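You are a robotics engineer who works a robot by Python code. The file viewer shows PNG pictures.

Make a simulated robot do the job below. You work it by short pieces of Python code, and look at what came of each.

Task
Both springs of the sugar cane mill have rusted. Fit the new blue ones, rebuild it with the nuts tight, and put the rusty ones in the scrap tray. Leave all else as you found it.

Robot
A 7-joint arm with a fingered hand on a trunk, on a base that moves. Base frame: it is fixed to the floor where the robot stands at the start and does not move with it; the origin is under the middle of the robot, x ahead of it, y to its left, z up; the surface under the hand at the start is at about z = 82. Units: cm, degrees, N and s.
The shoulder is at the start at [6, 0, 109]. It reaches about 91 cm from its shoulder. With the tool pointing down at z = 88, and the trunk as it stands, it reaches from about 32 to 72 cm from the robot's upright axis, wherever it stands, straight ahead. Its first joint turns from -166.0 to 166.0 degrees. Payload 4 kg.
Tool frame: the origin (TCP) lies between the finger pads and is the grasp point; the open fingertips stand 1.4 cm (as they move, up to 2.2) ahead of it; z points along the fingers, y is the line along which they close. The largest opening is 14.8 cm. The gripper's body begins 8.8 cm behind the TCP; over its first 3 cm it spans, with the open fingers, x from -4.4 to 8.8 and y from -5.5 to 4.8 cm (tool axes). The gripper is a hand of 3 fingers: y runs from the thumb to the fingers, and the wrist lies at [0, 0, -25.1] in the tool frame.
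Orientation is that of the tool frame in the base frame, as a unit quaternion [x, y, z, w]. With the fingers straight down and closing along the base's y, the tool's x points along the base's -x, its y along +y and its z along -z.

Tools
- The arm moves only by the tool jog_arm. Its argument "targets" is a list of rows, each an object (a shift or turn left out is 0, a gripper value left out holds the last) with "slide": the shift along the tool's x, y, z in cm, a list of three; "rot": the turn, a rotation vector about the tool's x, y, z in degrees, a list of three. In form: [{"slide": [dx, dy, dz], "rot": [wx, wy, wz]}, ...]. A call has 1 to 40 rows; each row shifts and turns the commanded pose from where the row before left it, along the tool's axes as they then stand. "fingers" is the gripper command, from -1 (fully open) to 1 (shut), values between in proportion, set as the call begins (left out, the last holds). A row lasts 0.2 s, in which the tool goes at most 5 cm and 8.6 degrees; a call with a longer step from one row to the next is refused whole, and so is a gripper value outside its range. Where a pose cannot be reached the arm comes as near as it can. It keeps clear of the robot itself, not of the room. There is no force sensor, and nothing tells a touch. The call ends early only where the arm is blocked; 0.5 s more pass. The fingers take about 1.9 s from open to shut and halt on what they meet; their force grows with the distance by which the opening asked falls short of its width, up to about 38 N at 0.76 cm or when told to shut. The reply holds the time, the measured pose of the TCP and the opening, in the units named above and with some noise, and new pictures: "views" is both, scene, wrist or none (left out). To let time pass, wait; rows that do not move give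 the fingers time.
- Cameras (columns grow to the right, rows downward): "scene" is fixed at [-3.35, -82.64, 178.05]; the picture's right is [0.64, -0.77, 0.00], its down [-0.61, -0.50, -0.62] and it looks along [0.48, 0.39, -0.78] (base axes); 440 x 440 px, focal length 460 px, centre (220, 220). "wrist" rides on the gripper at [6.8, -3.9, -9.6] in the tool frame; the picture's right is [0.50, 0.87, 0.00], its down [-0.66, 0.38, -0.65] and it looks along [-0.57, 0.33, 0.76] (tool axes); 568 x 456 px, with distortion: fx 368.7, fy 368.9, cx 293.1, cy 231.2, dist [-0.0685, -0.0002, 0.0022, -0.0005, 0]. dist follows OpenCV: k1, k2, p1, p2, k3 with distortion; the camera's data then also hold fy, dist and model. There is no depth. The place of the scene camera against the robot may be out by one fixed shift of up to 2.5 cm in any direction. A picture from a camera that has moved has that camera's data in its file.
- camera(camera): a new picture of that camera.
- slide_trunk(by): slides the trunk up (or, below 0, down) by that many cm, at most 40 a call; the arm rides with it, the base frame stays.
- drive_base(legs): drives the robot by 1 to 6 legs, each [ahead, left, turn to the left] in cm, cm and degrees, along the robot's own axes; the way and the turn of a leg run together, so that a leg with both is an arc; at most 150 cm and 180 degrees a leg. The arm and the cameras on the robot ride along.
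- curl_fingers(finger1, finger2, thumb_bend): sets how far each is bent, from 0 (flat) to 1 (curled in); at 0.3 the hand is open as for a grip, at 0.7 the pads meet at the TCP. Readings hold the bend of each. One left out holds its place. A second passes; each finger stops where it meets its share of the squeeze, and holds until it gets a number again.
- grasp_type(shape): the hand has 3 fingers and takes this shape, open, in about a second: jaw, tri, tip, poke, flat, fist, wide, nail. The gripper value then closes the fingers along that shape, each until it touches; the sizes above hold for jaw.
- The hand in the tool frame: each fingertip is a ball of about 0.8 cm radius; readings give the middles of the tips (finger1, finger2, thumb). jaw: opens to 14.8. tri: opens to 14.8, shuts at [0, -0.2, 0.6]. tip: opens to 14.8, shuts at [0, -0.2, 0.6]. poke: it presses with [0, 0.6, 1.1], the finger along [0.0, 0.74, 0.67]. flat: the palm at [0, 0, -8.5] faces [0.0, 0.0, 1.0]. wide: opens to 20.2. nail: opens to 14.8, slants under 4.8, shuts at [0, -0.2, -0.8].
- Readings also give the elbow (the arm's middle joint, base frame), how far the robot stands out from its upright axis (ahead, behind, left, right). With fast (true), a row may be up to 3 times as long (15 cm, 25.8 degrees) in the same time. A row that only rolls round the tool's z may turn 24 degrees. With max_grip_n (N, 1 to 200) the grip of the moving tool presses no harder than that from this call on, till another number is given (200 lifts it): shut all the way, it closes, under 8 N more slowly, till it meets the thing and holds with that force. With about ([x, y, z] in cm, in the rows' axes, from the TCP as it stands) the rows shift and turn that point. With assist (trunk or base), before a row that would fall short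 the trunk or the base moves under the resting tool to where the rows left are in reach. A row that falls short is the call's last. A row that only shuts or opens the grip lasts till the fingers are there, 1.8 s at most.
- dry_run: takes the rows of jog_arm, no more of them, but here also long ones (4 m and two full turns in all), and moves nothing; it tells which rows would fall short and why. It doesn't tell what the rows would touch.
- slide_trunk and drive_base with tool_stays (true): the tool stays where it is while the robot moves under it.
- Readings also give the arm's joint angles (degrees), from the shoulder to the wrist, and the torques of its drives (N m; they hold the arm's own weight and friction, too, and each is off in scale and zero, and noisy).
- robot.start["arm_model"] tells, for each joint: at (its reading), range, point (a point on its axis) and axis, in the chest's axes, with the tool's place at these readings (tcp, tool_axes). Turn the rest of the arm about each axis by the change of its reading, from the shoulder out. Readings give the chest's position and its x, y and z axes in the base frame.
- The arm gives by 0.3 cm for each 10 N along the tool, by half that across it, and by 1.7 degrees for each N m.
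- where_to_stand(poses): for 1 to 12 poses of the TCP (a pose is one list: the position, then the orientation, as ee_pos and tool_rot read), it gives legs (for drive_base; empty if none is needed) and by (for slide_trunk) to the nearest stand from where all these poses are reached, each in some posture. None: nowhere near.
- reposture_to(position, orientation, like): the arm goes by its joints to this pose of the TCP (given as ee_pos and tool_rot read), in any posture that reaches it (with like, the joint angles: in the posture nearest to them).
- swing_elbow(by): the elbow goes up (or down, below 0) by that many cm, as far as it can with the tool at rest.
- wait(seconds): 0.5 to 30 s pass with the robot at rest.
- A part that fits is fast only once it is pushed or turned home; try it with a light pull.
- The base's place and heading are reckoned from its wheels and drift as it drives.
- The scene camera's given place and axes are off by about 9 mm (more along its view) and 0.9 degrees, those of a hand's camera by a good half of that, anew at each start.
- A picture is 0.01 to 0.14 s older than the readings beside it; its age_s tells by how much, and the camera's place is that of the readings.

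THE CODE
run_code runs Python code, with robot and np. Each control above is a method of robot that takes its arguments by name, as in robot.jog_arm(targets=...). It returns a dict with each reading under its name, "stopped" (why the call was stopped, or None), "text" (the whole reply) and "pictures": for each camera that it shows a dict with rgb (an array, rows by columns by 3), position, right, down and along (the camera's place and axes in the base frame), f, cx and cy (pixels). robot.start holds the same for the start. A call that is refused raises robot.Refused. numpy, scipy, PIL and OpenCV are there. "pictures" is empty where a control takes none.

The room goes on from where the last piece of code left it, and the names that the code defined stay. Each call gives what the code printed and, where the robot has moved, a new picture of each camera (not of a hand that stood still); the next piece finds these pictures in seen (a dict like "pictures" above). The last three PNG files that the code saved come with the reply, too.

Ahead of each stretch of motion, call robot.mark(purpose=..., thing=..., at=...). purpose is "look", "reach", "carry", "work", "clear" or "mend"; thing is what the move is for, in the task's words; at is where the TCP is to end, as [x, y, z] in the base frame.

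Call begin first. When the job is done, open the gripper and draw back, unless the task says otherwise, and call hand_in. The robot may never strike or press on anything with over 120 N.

Request:
begin()

```text
The code runs in /workdir/runs/start0.
time_s: 0.0
ee_pos: [27.38, -28.7, 118.89]
tool_rot: [-0.001, 1.0, 0.0, 0.0]
opening: 14.81
shape: jaw
bend: [0.3, 0.3, 0.3]
fingertips: [[7.09, 4.15, 0.68], [-7.09, 4.14, 0.51], [0.06, -8.2, 0.64]]
joint angles: [50.3, -0.8, -3.0, 94.9, 0.0, 85.9, -143.3]
joint torques: [-0.5, -8.27, -0.37, -6.06, -0.14, -0.04, -0.01]
elbow: [7.68, -2.6, 142.48]
trunk travel left (down, up): [-52.5, 6.5]
robot x, y, heading: [-0.2, -0.01, -0.0]
stands out: [35.6, 28.5, 32.9, 37.7]
chest position: [0.01, 0.08, 109.04]
chest axes: [[1.0, 0.0, 0.0], [0.0, 1.0, 0.0], [0.0, 0.0, 1.0]]
at 0 s; pictures: scene, wrist
```

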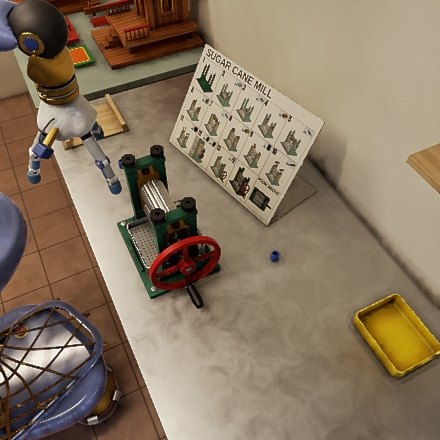

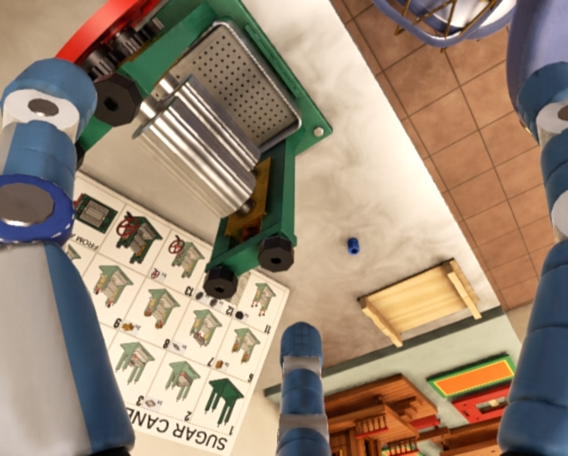

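```python
from PIL import Image
import cv2, json
print(robot.start.keys())
print(robot.start['arm_model'])
for k,p in robot.start['pictures'].items():
    print(k,{a:b for a,b in p.items() if a!='rgb'})
def up(p,box,s,name):
    im=Image.fromarray(p['rgb']).crop(box)
    im=im.resize((int(im.width*s),int(im.height*s)),Image.LANCZOS); im.save(name)
S0=robot.start['pictures']
up(S0['scene'],(100,130,250,320),6,'a.png')
up(S0['scene'],(160,35,335,230),6,'b.png')
up(S0['wrist'],(40,0,360,456),3,'c.png')
```

```text
dict_keys(['stopped', 'text', 'time_s', 'ee_pos', 'tool_rot', 'opening', 'shape', 'bend', 'fingertips', 'joint angles', 'joint torques', 'elbow', 'trunk travel left (down, up)', 'robot x, y, heading', 'stands out', 'chest position', 'chest axes', 'pictures', 'arm_model'])
{'at': [50.27, -0.79, -3.04, 94.89, -0.04, 85.89, -143.31], 'range': [[-164.0, 164.0], [-84.0, 118.0], [-147.0, 147.0], [2.0, 147.0], [-164.0, 164.0], [-115.0, 115.0], [-172.0, 172.0]], 'point': [[6.0, 0.0, -16.17], [6.0, 0.0, 0.02], [5.91, 0.11, 10.12], [7.89, -2.57, 33.73], [14.21, -11.06, 36.63], [27.31, -28.65, 35.05], [27.31, -28.65, 28.05]], 'axis': [[0.0, 0.0, -1.0], [0.7691, 0.6391, 0.0], [-0.0088, 0.0106, 0.9999], [0.8019, 0.5974, 0.0007], [0.5959, -0.7998, -0.0716], [0.8019, 0.5975, 0.0], [0.0, -0.0001, -1.0]], 'slides': [False, False, False, False, False, False, False], 'tcp': [27.31, -28.65, 9.98], 'tool_axes': [[-1.0, 0.0001, 0.0], [0.0001, 1.0, -0.0001], [0.0, -0.0001, -1.0]]}
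scene {'position': array([ -3.35, -82.64, 178.05]), 'right': array([ 0.6358, -0.7718,  0.    ]), 'down': array([-0.6051, -0.4985, -0.6207]), 'along': array([ 0.4791,  0.3947, -0.784 ]), 'f': 459.7, 'cx': 220.0, 'cy': 220.0, 'age_s': 0.019}
wrist {'position': array([ 20.47, -32.68, 128.63]), 'right': array([-5.002e-01,  8.659e-01,  4.000e-04]), 'down': array([0.6557, 0.3784, 0.6534]), 'along': array([ 0.5656,  0.3271, -0.7571]), 'f': 368.7, 'cx': 293.1, 'cy': 231.2, 'fy': 368.9, 'dist': array([-0.0685, -0.0002,  0.0022, -0.0005,  0.    ]), 'model': 'radial', 'age_s': 0.037}
at 0 s; pictures: a.png, b.png, c.png
```

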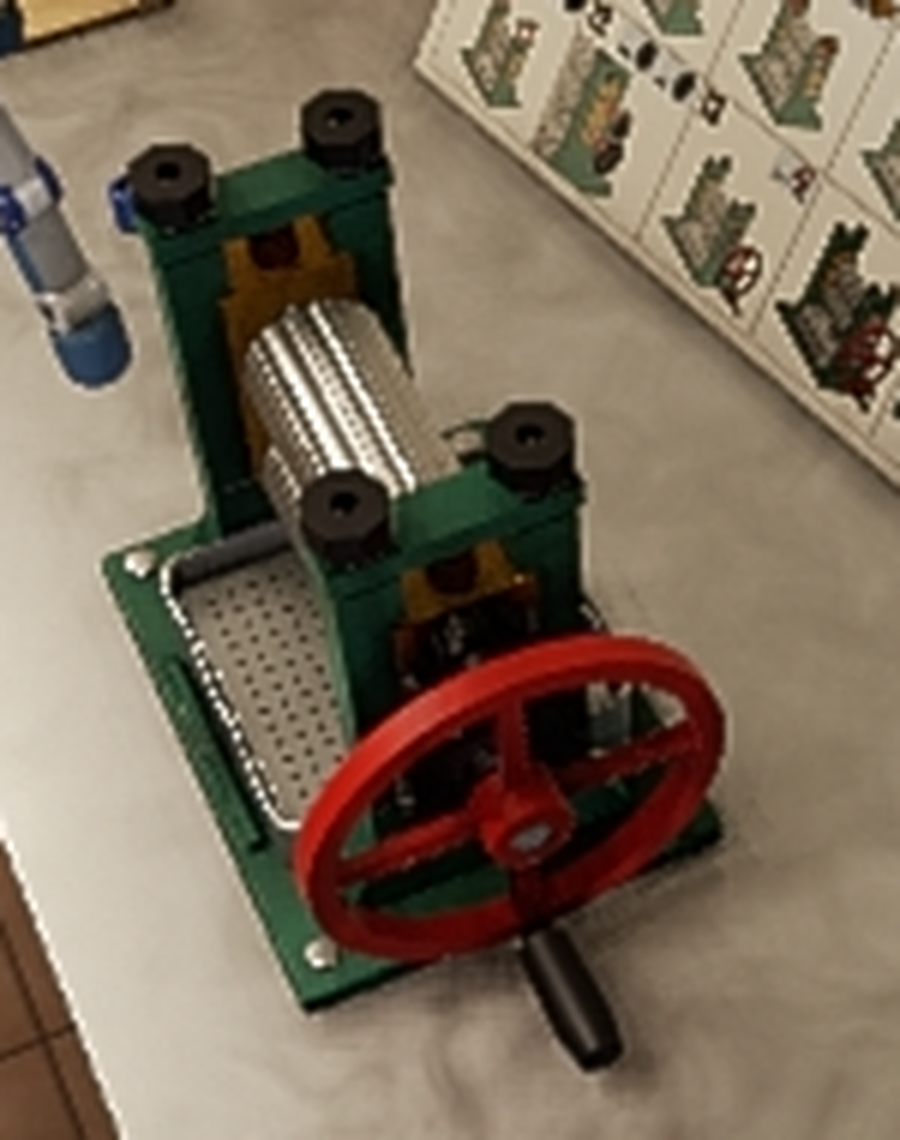

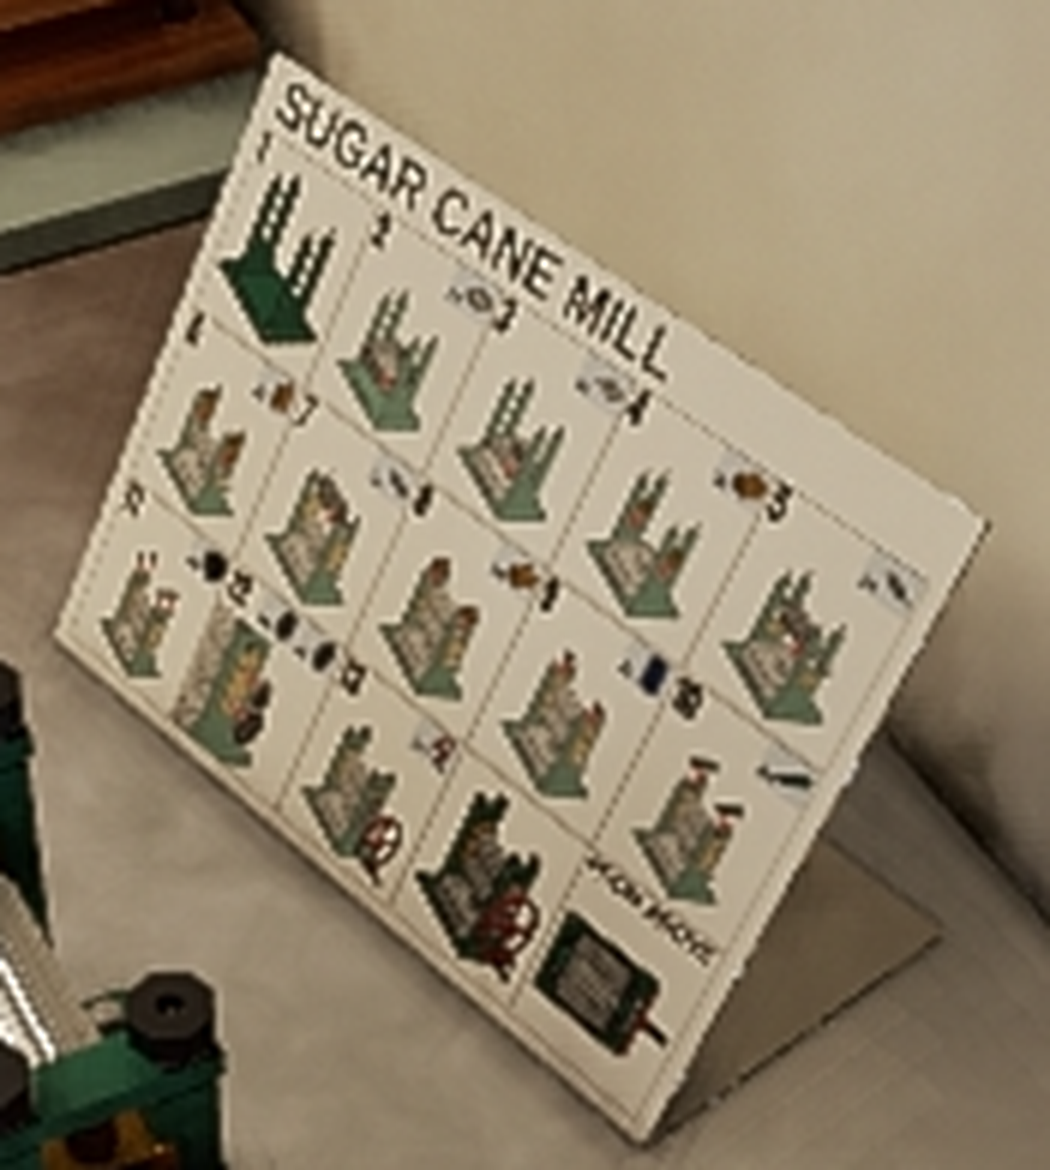

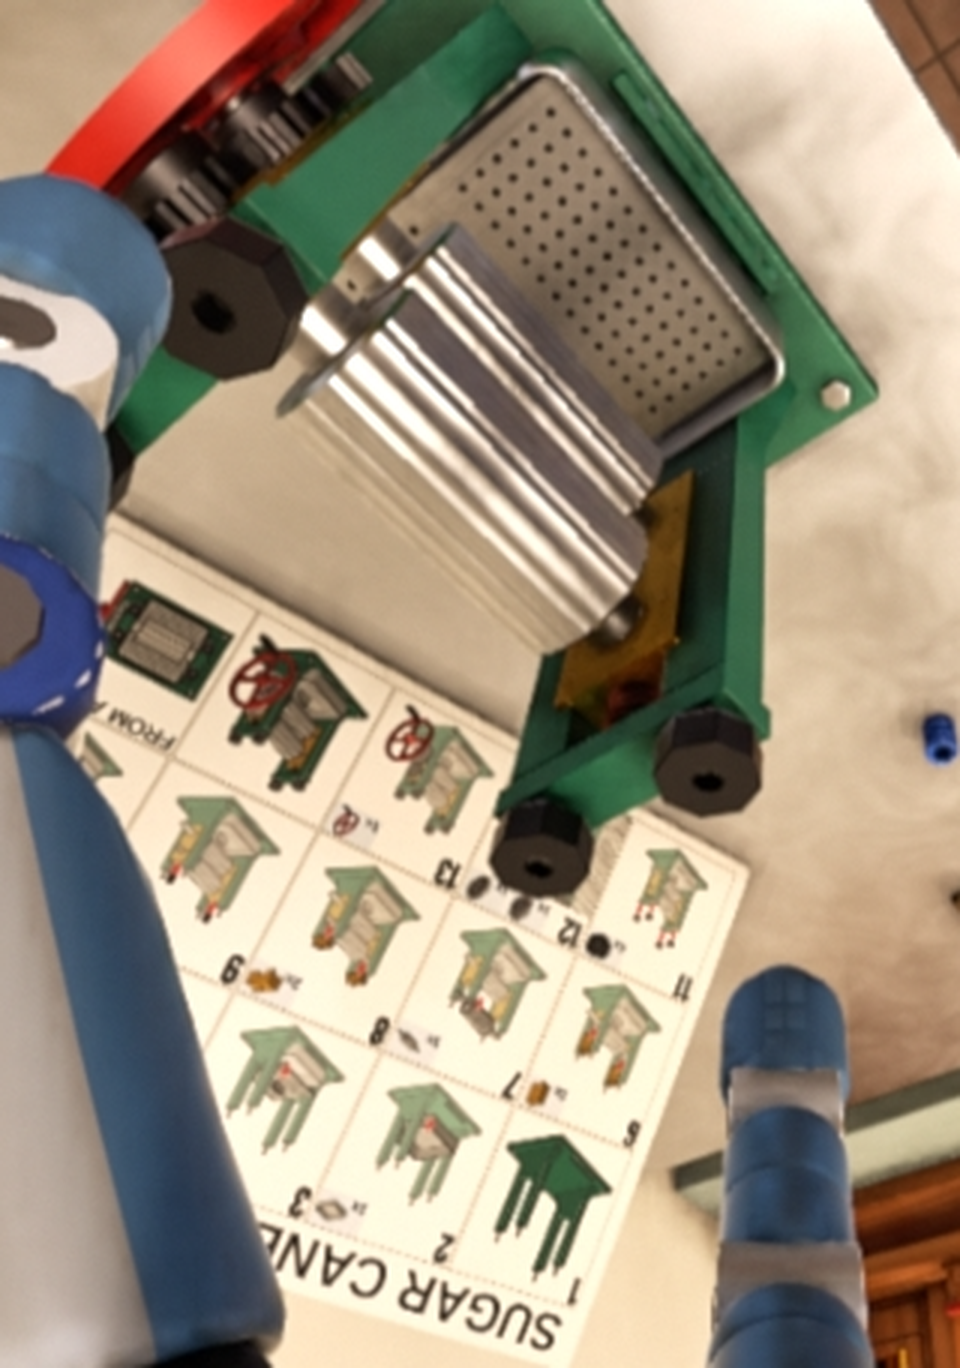

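```python
from scipy.spatial.transform import Rotation as Rot
np.set_printoptions(precision=2,suppress=True,linewidth=160)
def ray(p,u,v):
    if 'dist' in p and p['dist'] is not None:
        K=np.array([[p['f'],0,p['cx']],[0,p['fy'],p['cy']],[0,0,1.]])
        x,y=cv2.undistortPoints(np.array([[[u,v]]],float),K,np.array(p['dist'],float))[0,0]
    else:
        x,y=(u-p['cx'])/p['f'],(v-p['cy'])/p['f']
    d=np.array(p['along'])+x*np.array(p['right'])+y*np.array(p['down'])
    return np.array(p['position'],float),d/np.linalg.norm(d)
def onz(p,u,v,z):
    o,d=ray(p,u,v); return o+d*(z-o[2])/d[2]
def proj(p,X):
    X=np.atleast_2d(np.array(X,float))-np.array(p['position'])
    c=np.stack([X@np.array(p['right']),X@np.array(p['down']),X@np.array(p['along'])],1)
    if 'dist' in p and p['dist'] is not None:
        K=np.array([[p['f'],0,p['cx']],[0,p['fy'],p['cy']],[0,0,1.]])
        return cv2.projectPoints(c,np.zeros(3),np.zeros(3),K,np.array(p['dist'],float))[0][:,0]
    return np.stack([p['cx']+p['f']*c[:,0]/c[:,2],p['cy']+p['f']*c[:,1]/c[:,2]],1)
def tri(obs):
    A=np.zeros((3,3));b=np.zeros(3);R=[]
    for p,u,v in obs:
        o,d=ray(p,u,v);M=np.eye(3)-np.outer(d,d);A+=M;b+=M@o;R.append((o,M))
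    X=np.linalg.solve(A,b)
    return X,[round(float(np.linalg.norm(M@(X-o))),2) for o,M in R]
def avg(cam,n=6):
    ps=[robot.camera(camera=cam)['pictures'][cam] for i in range(n)]
    p=dict(ps[-1]); p['rgb']=np.mean([q['rgb'].astype(float) for q in ps],0).round().astype(np.uint8)
    for k in ('position','right','down','along'): p[k]=np.mean([q[k] for q in ps],0)
    return p
def zoom(p,box,s,name,gam=1.0,pts=None,grid=10):
    from PIL import ImageDraw
    a=p['rgb']
    if gam!=1: a=(255*(a/255.)**gam).astype(np.uint8)
    im=Image.fromarray(a).crop(box)
    im=im.resize((int(im.width*s),int(im.height*s)),Image.BICUBIC)
    d=ImageDraw.Draw(im)
    if grid:
        for u in range((box[0]//grid+1)*grid,box[2],grid):
            x=(u+.5-box[0])*s; d.line([(x,0),(x,8)],fill=(255,255,0)); d.text((x+2,8),str(u),fill=(255,255,0))
        for v in range((box[1]//grid+1)*grid,box[3],grid):
            y=(v+.5-box[1])*s; d.line([(0,y),(8,y)],fill=(255,255,0)); d.text((10,y-5),str(v),fill=(255,255,0))
    if pts is not None:
        for u,v in pts:
            x=(u+.5-box[0])*s;y=(v+.5-box[1])*s
            d.line([(x-4,y),(x+4,y)],fill=(255,0,255));d.line([(x,y-4),(x,y+4)],fill=(255,0,255))
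    im.save(name)
sc0=avg('scene',8); w0=avg('wrist',8)
zoom(sc0,(110,135,210,245),10,'a.png',0.6)
zoom(w0,(180,170,320,310),7,'b.png',0.6)
im=Image.fromarray(w0['rgb']).crop((55,170,300,456)).rotate(180).resize((245*4,286*4),Image.LANCZOS);im.save('c.png')
```

```text
at 0 s; pictures: a.png, b.png, c.png
```

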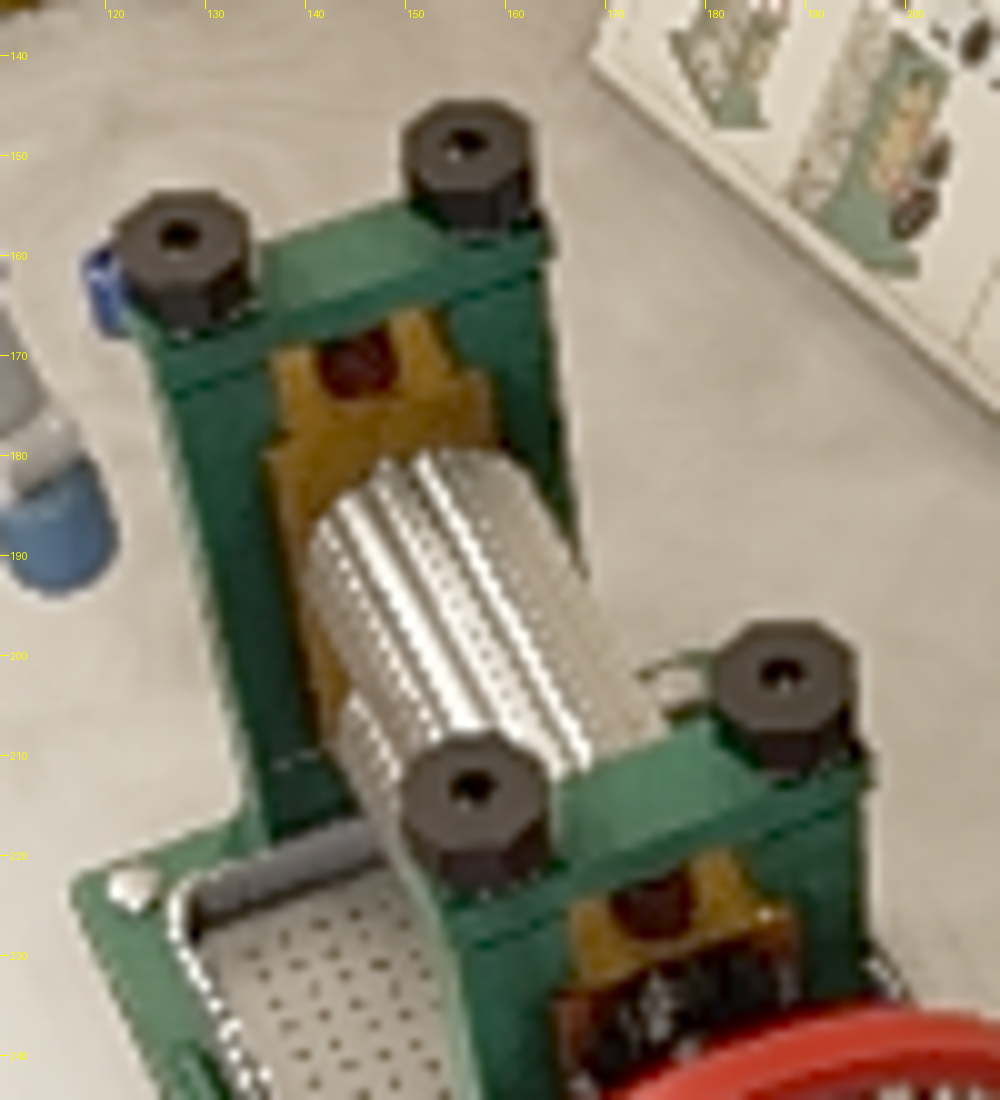

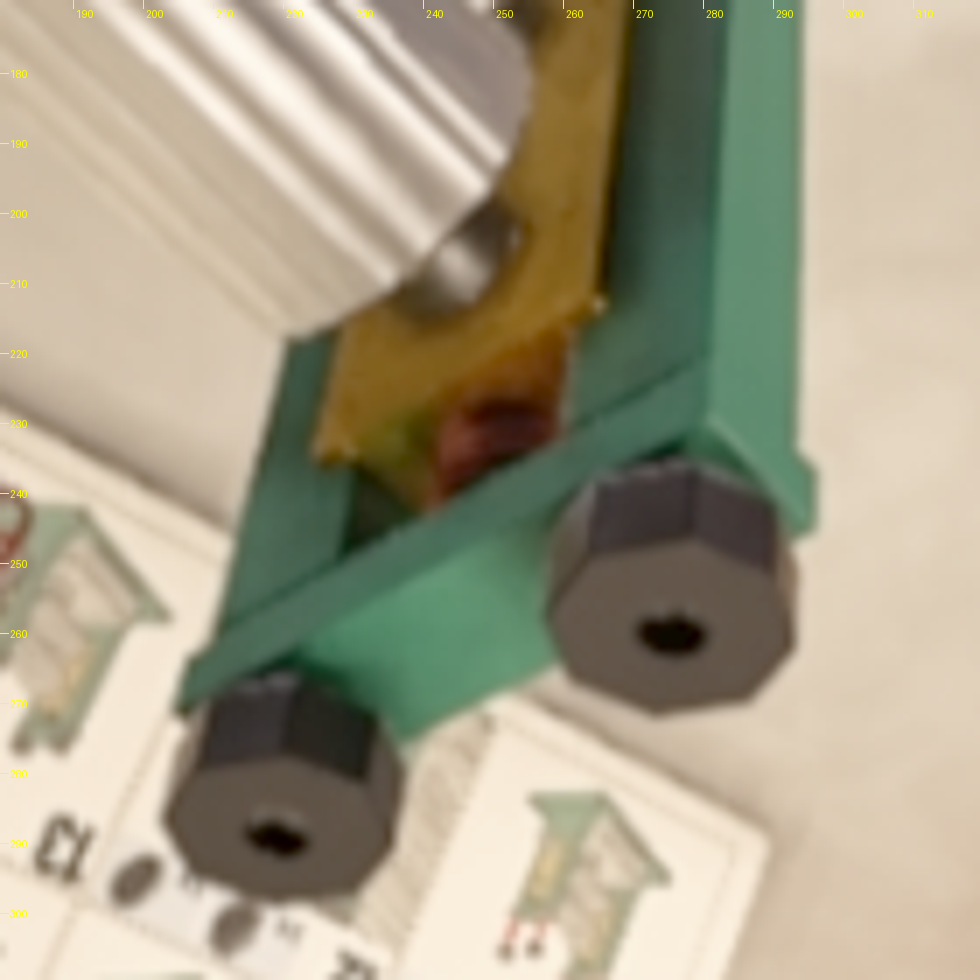

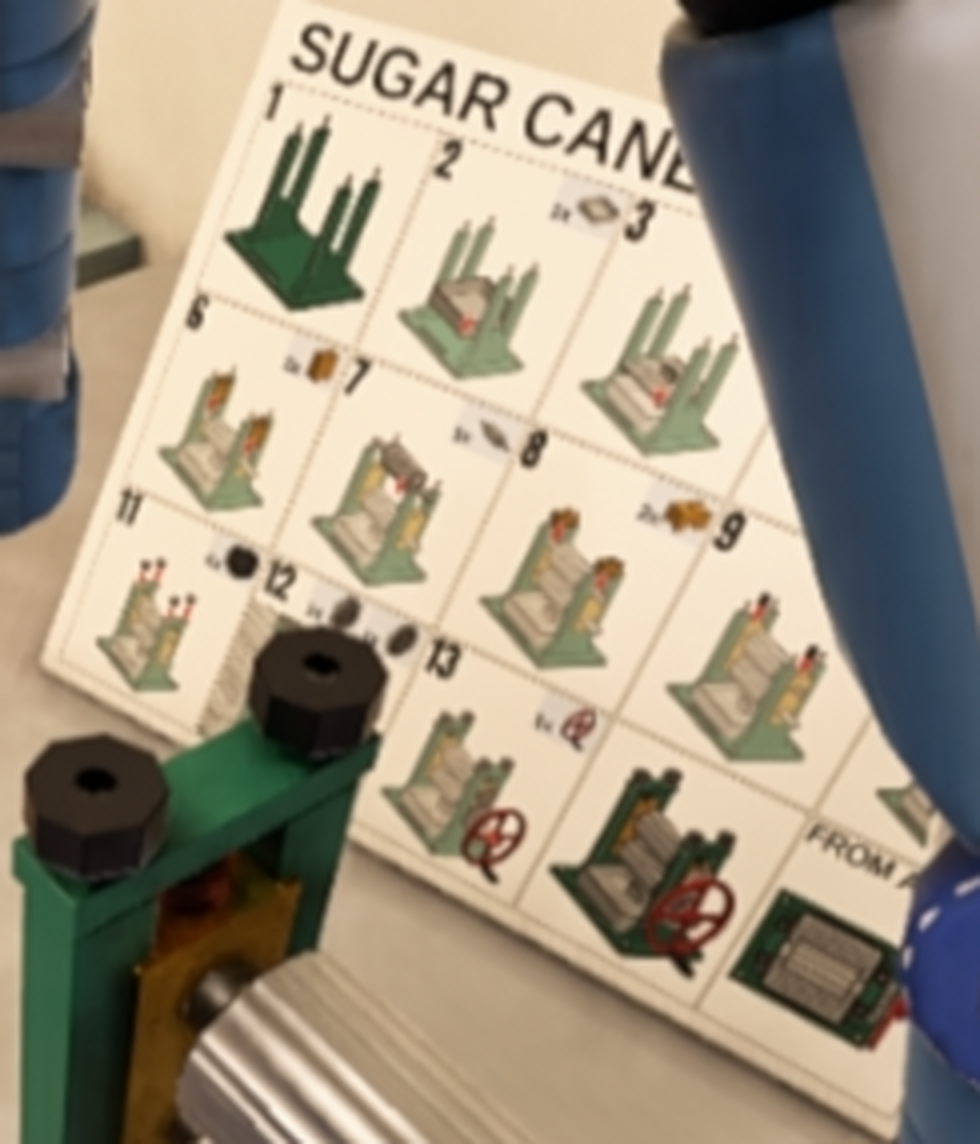

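```python
zoom(w0,(70,50,170,150),9,'a.png',0.6)
zoom(w0,(300,110,380,270),6,'b.png',0.8)
zoom(sc0,(255,235,295,275),20,'c.png',0.8)
print('A',tri([(sc0,127.0,157.6),(w0,275,259.7)]))
print('B',tri([(sc0,155.5,148.2),(w0,218.5,288.8)]))
print('C',tri([(sc0,156.6,212.8),(w0,110.8,103.5)]))
print('bolt',tri([(sc0,122.3,222.8),(w0,318.6,131.5)]))
print('corner',tri([(sc0,116.3,222.5),(w0,332,131)]))
print('spring1',tri([(sc0,120,161),(w0,353.5,250)]))
for nm,uv in dict(spr2=(275,259),tray=(398,340),t1=(355,314),t2=(397,293),t3=(394,377)).items(): print(nm,onz(sc0,*uv,82))
print(onz(w0,353,242,82))
```

```text
A (array([ 37.1 , -24.46, 111.35]), [0.77, 0.77])
B (array([ 43.75, -26.02, 109.9 ]), [0.93, 0.93])
C (array([ 32.07, -37.52, 109.32]), [0.15, 0.15])
bolt (array([ 34.44, -21.23,  91.02]), [0.19, 0.19])
corner (array([ 33.7 , -19.92,  90.82]), [0.21, 0.21])
spring1 (array([45.31, -9.37, 94.94]), [0.69, 0.69])
spr2 [ 54.49 -52.78  82.  ]
tray [ 54.25 -86.12  82.  ]
t1 [ 53.81 -75.67  82.  ]
t2 [ 64.98 -80.64  82.  ]
t3 [ 46.13 -89.17  82.  ]
[52.28 -2.4  82.  ]
at 0 s; pictures: a.png, b.png, c.png
```

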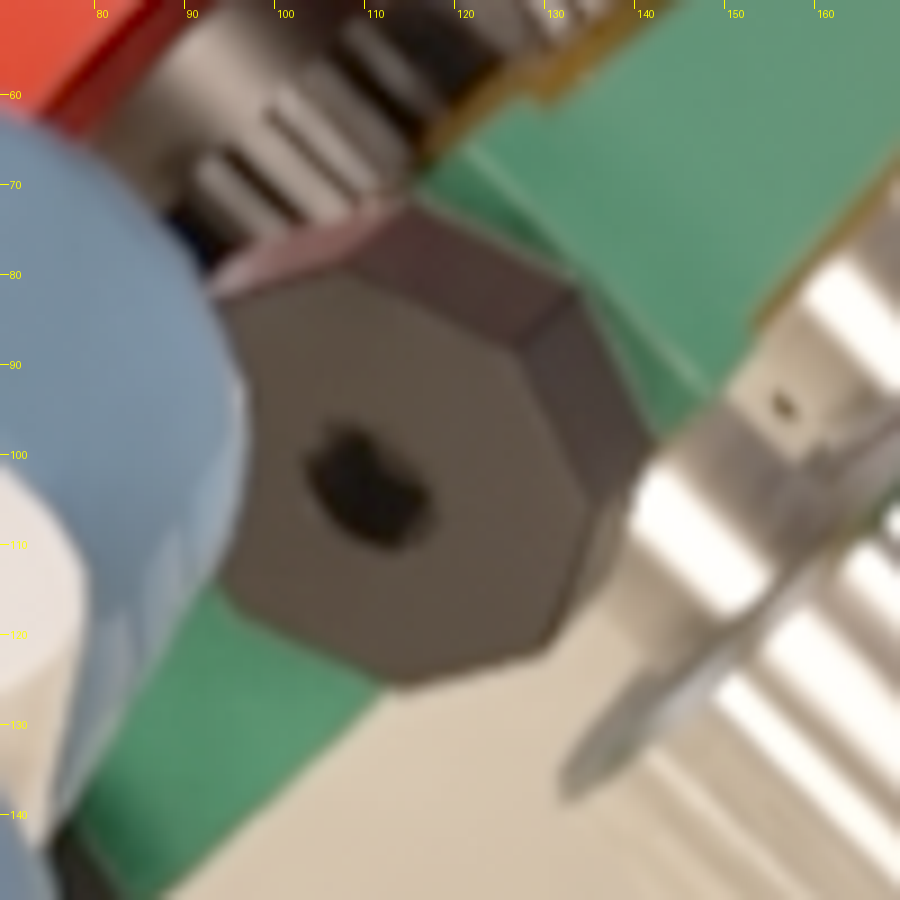

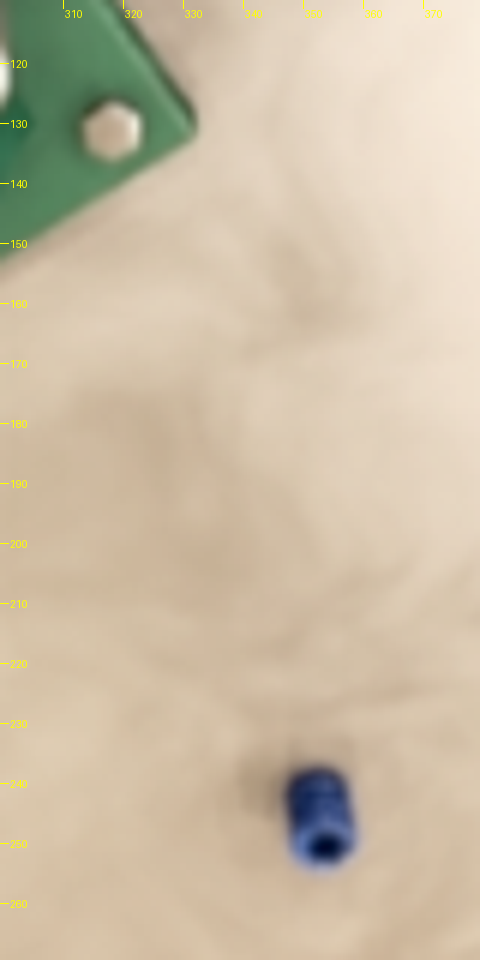

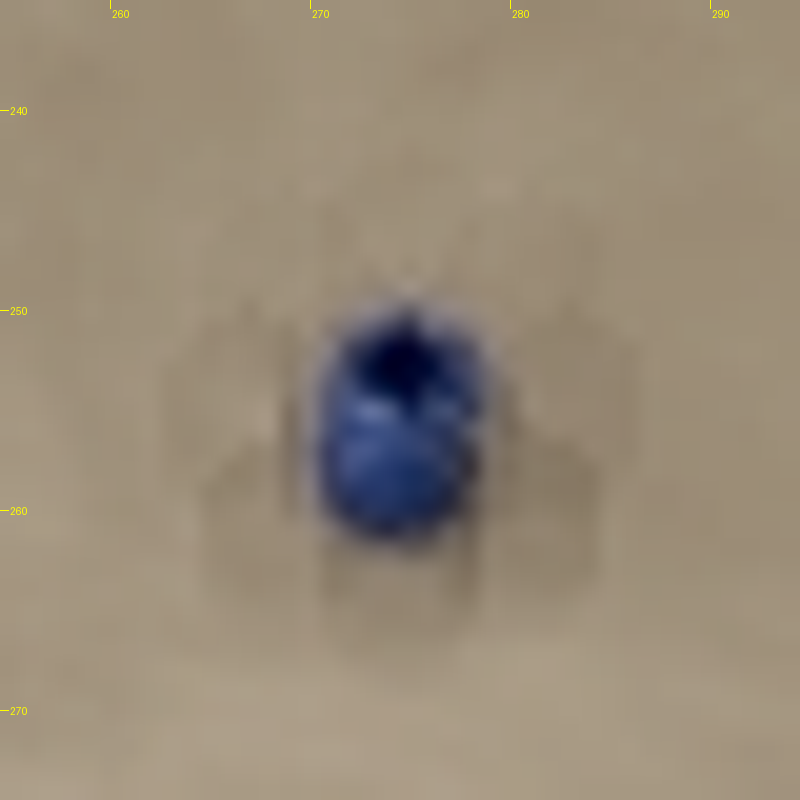

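```python
for z in (100,102,104,106,108,110):
    a,b,c=[onz(w0,*uv,z) for uv in ((275,259.7),(218.5,288.8),(110.8,103.5))]
    A,B,C,D=[onz(sc0,*uv,z) for uv in ((127,157.6),(155.5,148.2),(156.6,212.8),(187.2,201.4))]
    n=np.linalg.norm
    print(z,'w',a[:2],b[:2],c[:2],round(n(a-b),2),round(n(a-c),2),'| s',A[:2],B[:2],C[:2],D[:2],round(n(A-B),2),round(n(A-C),2))
for nm,s,w in (('corner',(116.3,222.5),(332,131)),('spr',(121,166),(352,242)),('sheet',(168.5,141),(289,289)),('wood',(67,150),(479,316))):
    print(nm,onz(sc0,*s,82.5),onz(w0,*w,82.5))
print('edge',[onz(sc0,*uv,82) for uv in ((100,272),(165,435),(60,172))],[onz(w0,*uv,82) for uv in ((330,0),(500,305))])
print('sheet',[onz(sc0,*uv,82) for uv in ((168.5,141),(267,225),(317,191))])
print('base',[onz(sc0,*uv,83) for uv in ((116.3,222.5),(151,297),(220,268))])
print('floor',[onz(sc0,*uv,0) for uv in ((0,439),(160,439),(80,439))])
zoom(sc0,(0,0,440,440),2.5,'a.png',0.7,grid=20)
```

```text
100 w [ 46.43 -19.97] [ 54.12 -23.48] [ 37.4  -39.85] 8.45 21.84 | s [ 44.9  -13.65] [ 51.68 -16.65] [ 37.06 -31.34] [ 43.78 -34.31] 7.41 19.35
102 w [ 44.62 -20.85] [ 51.77 -24.12] [ 36.22 -39.35] 7.86 20.31 | s [ 43.67 -15.42] [ 50.27 -18.35] [ 36.03 -32.65] [ 42.57 -35.55] 7.22 18.85
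104 w [ 42.81 -21.74] [ 49.42 -24.76] [ 35.04 -38.85] 7.27 18.79 | s [ 42.43 -17.19] [ 48.86 -20.04] [ 34.99 -33.97] [ 41.36 -36.78] 7.03 18.35
106 w [ 40.99 -22.63] [ 47.07 -25.4 ] [ 33.86 -38.35] 6.68 17.26 | s [ 41.19 -18.95] [ 47.45 -21.73] [ 33.95 -35.28] [ 40.15 -38.02] 6.84 17.86
108 w [ 39.18 -23.52] [ 44.72 -26.05] [ 32.67 -37.85] 6.09 15.74 | s [ 39.96 -20.72] [ 46.04 -23.42] [ 32.92 -36.59] [ 38.95 -39.26] 6.65 17.36
110 w [ 37.36 -24.41] [ 42.37 -26.69] [ 31.49 -37.34] 5.5 14.21 | s [ 38.72 -22.49] [ 44.63 -25.11] [ 31.88 -37.91] [ 37.74 -40.5 ] 6.46 16.87
corner [ 36.99 -13.94  82.5 ] [ 36.88 -17.13  82.5 ]
spr [52.18  0.6  82.5 ] [52.02 -2.87 82.5 ]
sheet [68.86 -2.68 82.5 ] [67.96 -6.13 82.5 ]
wood [46.49 18.18 82.5 ] [55.71 33.17 82.5 ]
edge [array([ 24.16, -21.95,  82.  ]), array([  7.38, -59.94,  82.  ]), array([39.52, 12.9 , 82.  ])] [array([ 23.96, -25.91,  82.  ]), array([51.26, 34.88, 82.  ])]
sheet [array([69.23, -2.26, 82.  ]), array([ 61.94, -44.94,  82.  ]), array([ 80.65, -48.69,  82.  ])]
base [array([ 36.77, -14.3 ,  83.  ]), array([ 26.87, -36.93,  83.  ]), array([ 43.22, -44.27,  83.  ])]
floor [array([-22.06,   4.2 ,   0.  ]), array([ 14.43, -40.1 ,   0.  ]), array([ -3.81, -17.95,   0.  ])]
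at 0 s; pictures: a.png
```

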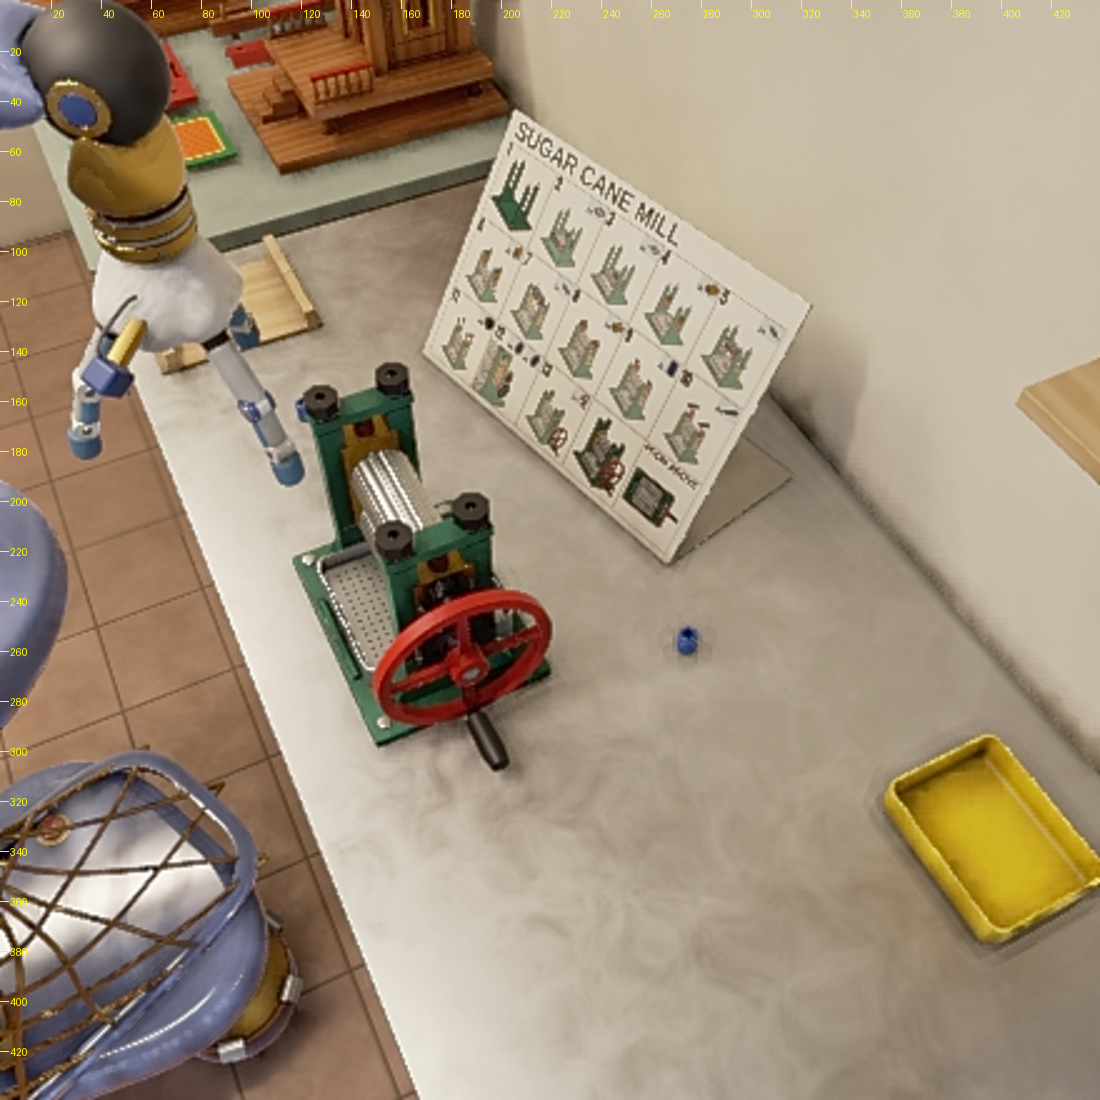

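```python
th=np.radians(-24.1); Nn=np.array([np.cos(th),np.sin(th),0]); Tt=np.array([-np.sin(th),np.cos(th),0])
def nt(P): return np.array([P@Nn,P@Tt,P[2]])
sc0c=dict(sc0); sc0c['position']=sc0['position']+np.array([-0.1,-3.3,0])
for nm,uv,z in (('wheel',(120,395),8),('wheel',(120,395),15),('base',(106,345),20),('base',(106,345),30),('chest',(27,225),100),('chest',(27,225),110),('edge',(100,272),82),('edge',(165,435),82),('spr2',(274.5,258.5),82),('spr1',(121,166),82),
  ('tray',(355,314),85),('tray',(397,293),85),('tray',(394,377),85),('wall',(310,160),82),('wall',(439,308),82),('sheet',(168.5,141),82),('sheet',(267,225),82),('shelf',(407,161),120),('shelf',(407,161),130),('shelf',(439,143),130),('hw',(199,305),90),('wood',(67,150),82),('wood',(128,129),82)):
    P=onz(sc0c,*uv,z); print(nm,P,nt(P))
q=[0,1,0,0]
print(robot.where_to_stand(poses=[[52,-2.9,83]+q,[54.5,-56,83]+q,[41.9,-22.2,112]+q,[34.4,-38.6,112]+q,[48.2,-25,112]+q])['text'])
print(robot.where_to_stand(poses=[[54,-88,86]+q])['text'])
```

```text
wheel [ 14.96 -23.8    8.  ] [ 23.37 -15.62   8.  ]
wheel [ 14.2  -26.36  15.  ] [ 23.73 -18.26  15.  ]
base [ 22.58 -11.2   20.  ] [25.18 -1.01 20.  ]
base [ 20.93 -15.93  30.  ] [25.61 -6.   30.  ]
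chest [ 16.84 -15.53 100.  ] [ 21.72  -7.3  100.  ]
chest [ 14.24 -24.55 110.  ] [ 23.03 -16.6  110.  ]
edge [ 24.06 -25.25  82.  ] [ 32.27 -13.22  82.  ]
edge [  7.28 -63.24  82.  ] [ 32.47 -54.75  82.  ]
spr2 [ 54.43 -55.9   82.  ] [ 72.52 -28.8   82.  ]
spr1 [52.37 -2.27 82.  ] [48.73 19.32 82.  ]
tray [ 51.92 -79.19  85.  ] [ 79.73 -51.08  85.  ]
tray [ 62.74 -84.    85.  ] [ 91.57 -51.06  85.  ]
tray [ 44.49 -92.26  85.  ] [ 78.28 -66.06  85.  ]
wall [ 89.81 -43.77  82.  ] [99.85 -3.28 82.  ]
wall [ 67.42 -93.22  82.  ] [ 99.61 -57.56  82.  ]
sheet [69.13 -5.56 82.  ] [65.38 23.15 82.  ]
sheet [ 61.84 -48.24  82.  ] [ 76.15 -18.78  82.  ]
shelf [ 63.75 -74.01 120.  ] [ 88.42 -41.53 120.  ]
shelf [ 52.18 -76.07 130.  ] [ 78.69 -48.13 130.  ]
shelf [ 58.97 -78.13 130.  ] [ 85.73 -47.24 130.  ]
hw [ 29.68 -52.85  90.  ] [ 48.67 -36.12  90.  ]
wood [46.65 15.4  82.  ] [36.29 33.11 82.  ]
wood [65.07  8.18 82.  ] [56.06 34.04 82.  ]
legs: [[7.5, -22.5, 0.0]]
by: 0.0
legs: [[7.5, -52.5, 0.0]]
by: 0.0
at 0 s; pictures: scene, wrist
```

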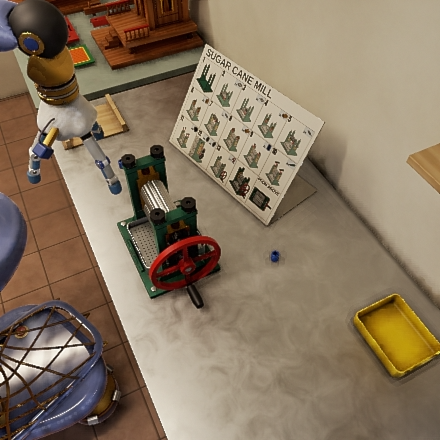

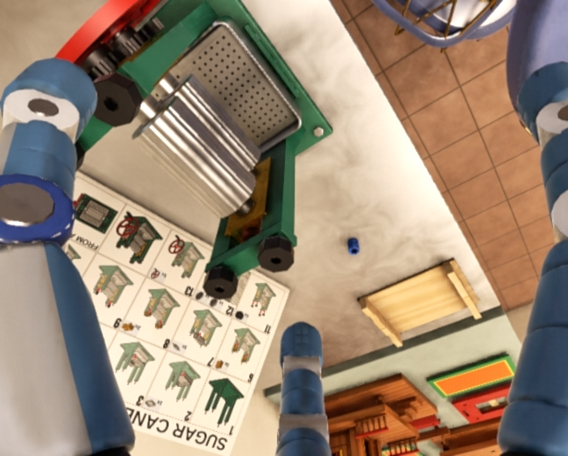

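```python
import time
AM=robot.start['arm_model']
def fk(q,chest):
    T=np.eye(4); pts=[]
    for i in range(7):
        a=np.array(AM['axis'][i]);p=np.array(AM['point'][i])
        pts.append(T[:3,:3]@p+T[:3,3]+chest)
        Rm=Rot.from_rotvec(a/np.linalg.norm(a)*np.radians(q[i]-AM['at'][i])).as_matrix()
        M=np.eye(4);M[:3,:3]=Rm;M[:3,3]=p-Rm@p;T=T@M
    return T[:3,:3]@np.array(AM['tcp'])+T[:3,3]+chest,T[:3,:3]@np.array(AM['tool_axes']).T,pts
r=robot.camera(camera='wrist'); print(r['text'])
P=np.array([robot.camera(camera='scene').get('ee_pos',[0,0,0]) for i in range(6)]); print(P.mean(0),P.std(0))
robot.mark(purpose='reach',thing='nut of the sugar cane mill',at=[34.4,-38.6,105])
r=robot.drive_base(legs=[[-9.1,-27.7,0]],tool_stays=True)
print(r['text'])
```

```text
taken
[0. 0. 0.] [0. 0. 0.]
time_s: 6.7
ee_pos: [27.31, -28.99, 118.92]
tool_rot: [0.002, 1.0, 0.0, 0.0]
opening: 14.81
shape: jaw
bend: [0.3, 0.3, 0.3]
fingertips: [[7.09, 4.15, 0.68], [-7.09, 4.14, 0.51], [0.06, -8.2, 0.64]]
joint angles: [29.6, -10.7, 23.4, 103.9, 4.2, 86.0, -96.9]
joint torques: [-0.41, -5.12, -0.77, -6.03, -0.14, -0.01, -0.01]
elbow: [-5.02, -25.13, 142.79]
trunk travel left (down, up): [-52.5, 6.5]
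robot x, y, heading: [-9.26, -27.97, -0.2]
stands out: [44.7, 32.3, 33.0, 29.7]
chest position: [-9.15, -27.94, 109.0]
chest axes: [[1.0, -0.0038, 0.0001], [0.0038, 1.0, -0.0003], [-0.0001, 0.0003, 1.0]]
at 7 s; pictures: scene, wrist
```

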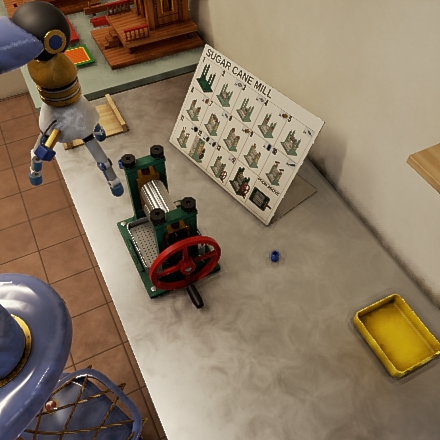

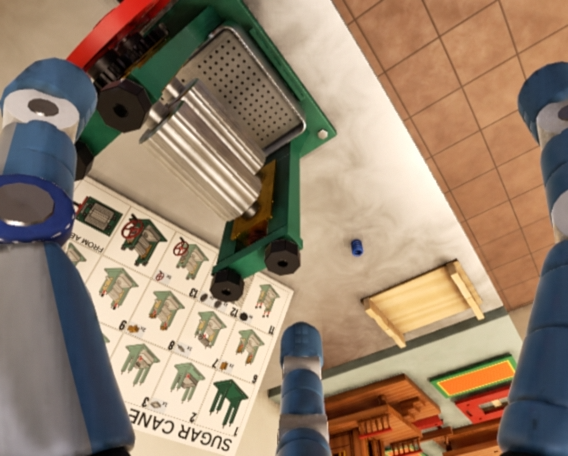

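```python
ps=[robot.camera(camera='wrist')['pictures']['wrist'] for i in range(10)]
print(np.array([p['position'] for p in ps]).mean(0),np.array([p['position'] for p in ps]).std(0),np.array([p['along'] for p in ps]).std(0)*57)
print(ps[0]['right'],ps[0]['down'],ps[0]['along'])
w1=avg('wrist',8); sc1=avg('scene',6)
LAST=r
def Rdown(yaw):  # yaw: CCW from above, 0 = start orientation
    return Rot.from_euler('z',yaw,degrees=True)*Rot.from_quat([0,1,0,0])
def yaw_of(R):
    y=R.as_matrix()[:,1]; return np.degrees(np.arctan2(-y[0],y[1]))
def rows_from(poses,p0,R0):
    rows=[]
    for p,R in poses:
        rows.append({'slide':[float(x) for x in R0.inv().apply(np.array(p)-p0)],'rot':[float(x) for x in np.degrees((R0.inv()*R).as_rotvec())]})
        p0,R0=np.array(p),R
    return rows
p0=np.array(r['ee_pos']);R0=Rot.from_quat(r['tool_rot'])
for nm,P in (('spr2',[54.5,-56,83.5]),('spr2hi',[54.5,-56,110]),('spr1',[52,-2.9,83.5]),('spr1hi',[52,-2.9,110]),('B',[48.2,-25,110])):
    print(nm,robot.dry_run(targets=rows_from([(P,Rdown(0))],p0,R0))['text'])
```

```text
[ 20.57 -32.88 128.57] [0. 0. 0.] [0. 0. 0.]
[-0.5   0.87 -0.  ] [0.66 0.38 0.66] [ 0.57  0.33 -0.76]
spr2 every row is in reach
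fingertips at the last pose, as now bent (base frame): [[47.5, -51.9, 83.0], [61.7, -51.9, 83.0], [54.6, -64.2, 83.0]]
spr2hi would fall short: row 1 (row 1: the arm is stretched; short by 3.6 cm and 0.0 degrees; no clear posture reaches the last pose from here; it does with the base 10.0 cm ahead and 0.0 to the left; it does with the tool turned by [0.0, -30.0, 0.0] degrees about the base axes; with assist the robot looks for a place from which the rows are in reach)
fingertips at the last pose, as now bent (base frame): [[47.5, -51.9, 109.5], [61.7, -51.9, 109.5], [54.6, -64.2, 109.5]]
spr1 every row is in reach
fingertips at the last pose, as now bent (base frame): [[45.0, 1.2, 83.0], [59.2, 1.2, 83.0], [52.1, -11.1, 83.0]]
spr1hi every row is in reach
fingertips at the last pose, as now bent (base frame): [[45.0, 1.2, 109.5], [59.2, 1.2, 109.5], [52.1, -11.1, 109.5]]
B every row is in reach
fingertips at the last pose, as now bent (base frame): [[41.2, -20.9, 109.5], [55.4, -20.9, 109.5], [48.3, -33.2, 109.5]]
at 7 s; pictures: scene, wrist
```

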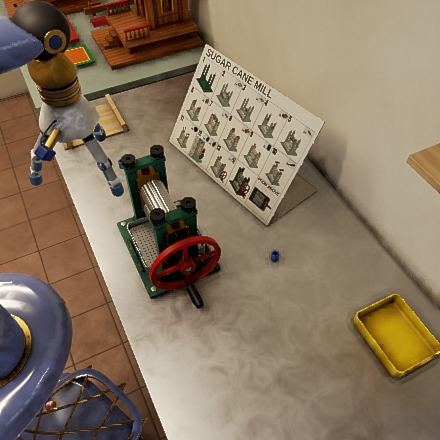

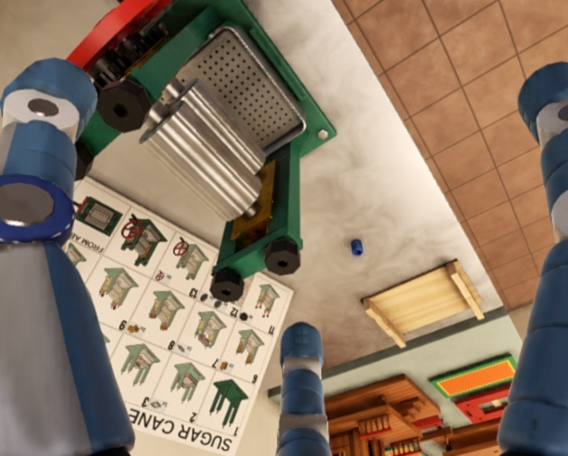

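```python
CMD={'p':np.array(LAST['ee_pos']),'yaw':yaw_of(Rot.from_quat(LAST['tool_rot'])),'R':Rot.from_quat(LAST['tool_rot'])}
LOG=[]
def gval(op): return float(np.clip(1-2*op/14.8,-1,1))
def show(r):
    R=Rot.from_quat(r['tool_rot']); z=R.as_matrix()[:,2]
    print('t',r['time_s'],'pos',r['ee_pos'],'cmd',CMD['p'],'yaw %.1f'%yaw_of(R),'cmdyaw %.1f'%CMD['yaw'],'tilt',np.degrees(z[:2]),'open',r['opening'],'stopped',r['stopped'])
    print('   q',r['joint angles'],'tq',r['joint torques'],'tips',r['fingertips'],'chest z',r['chest position'][2])
def send(poses,yaw_end,**kw):
    global LAST
    rows=rows_from(poses,CMD['p'],CMD['R'])
    r=robot.jog_arm(targets=rows,**kw)
    CMD.update(p=np.array(poses[-1][0],float),R=poses[-1][1],yaw=yaw_end); LAST=r; LOG.append({k:v for k,v in r.items() if k!='pictures'})
    show(r); return r
def path(wps,v=3.5,w=8.0,rnd=0.0,nmin=2):
    # wps: list of (x,y,z,yaw[,lean rotvec in base frame]) ; returns eased rows
    def ext(q): 
        q=list(q); return np.array(q+[0]*(7-len(q)),float)
    lean0=np.degrees((CMD['R']*Rdown(CMD['yaw']).inv()).as_rotvec())
    W=[np.r_[CMD['p'],CMD['yaw'],lean0]]+[ext(q) for q in wps]
    if rnd>0 and len(W)>2:
        V=[W[0]]
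        for i in range(1,len(W)-1):
            a,b,c=W[i-1],W[i],W[i+1]
            fa=min(0.5,rnd/max(np.linalg.norm((b-a)[:3]),1e-6)); fc=min(0.5,rnd/max(np.linalg.norm((c-b)[:3]),1e-6))
            s,e=b+(a-b)*fa,b+(c-b)*fc
            for u in np.linspace(0,1,9): V.append((1-u)**2*s+2*u*(1-u)*b+u*u*e)
        V.append(W[-1]); W=V
    W=np.array(W); d=np.diff(W,axis=0)
    c=np.maximum(np.linalg.norm(d[:,:3],axis=1)/v,np.sqrt(d[:,3]**2+(d[:,4:]**2).sum(1))/w)+1e-9
    S=np.r_[0,np.cumsum(c)]; L=S[-1]
    n=max(nmin,int(np.ceil(L+1.4)))
    sp=np.ones(n)
    if n>=4: sp[0]=sp[-1]=0.45; sp[1]=sp[-2]=0.85
    s=np.cumsum(sp)/sp.sum()*L
    Q=np.stack([np.interp(s,S,W[:,k]) for k in range(7)],1)
    return [(q[:3],Rot.from_rotvec(np.radians(q[4:]))*Rdown(q[3])) for q in Q],W[-1,3]
def go(wps,v=3.5,w=8.0,rnd=0.0,nmin=2,**kw):
    poses,y=path(wps,v,w,rnd,nmin)
    return send(poses,y,**kw)
try:
    r=go([(31.5,-34.5,115,-125)],w=16,fingers=gval(6.5))
except robot.Refused as e:
    print('refused',e)
```

```text
refused row 2 steps farther than a row can; nothing moved
at 7 s; pictures: scene, wrist
```

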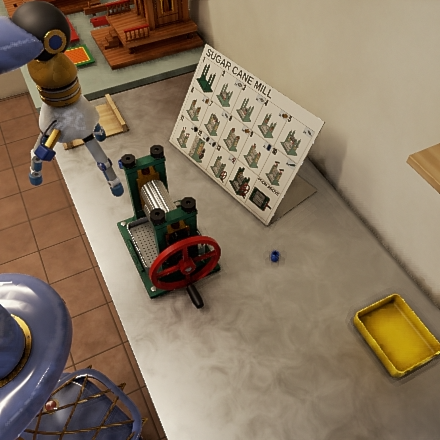

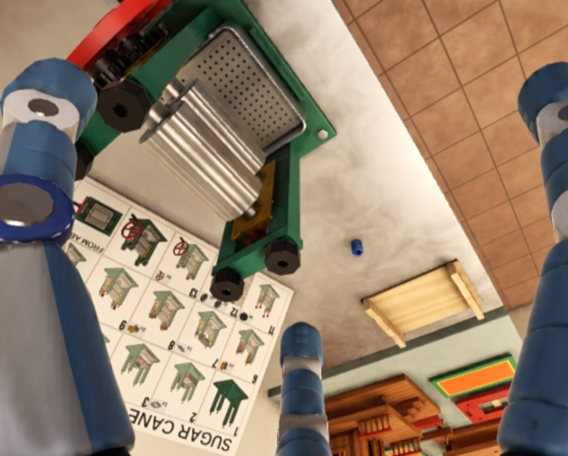

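```python
r=go([(31.5,-34.5,115,-125)],w=8.3,fingers=gval(6.5))
w2=avg('wrist',5); r2=r
zoom(w2,(0,0,568,456),2,'a.png',0.75,grid=20)
```

```text
t 10.5 pos [31.6, -34.35, 114.95] cmd [ 31.5 -34.5 115. ] yaw -125.3 cmdyaw -125.0 tilt [0.05 0.15] open 6.61 stopped None
   q [37.2, -1.6, 26.0, 102.5, 1.0, 79.0, 23.6] tq [0.11, -7.7, -0.5, -5.93, 0.02, -0.08, -0.04] tips [[3.57, 1.98, 0.64], [-3.43, 2.07, 0.57], [0.01, -4.03, 0.54]] chest z 109.0
at 10 s; pictures: scene, wrist, a.png
```

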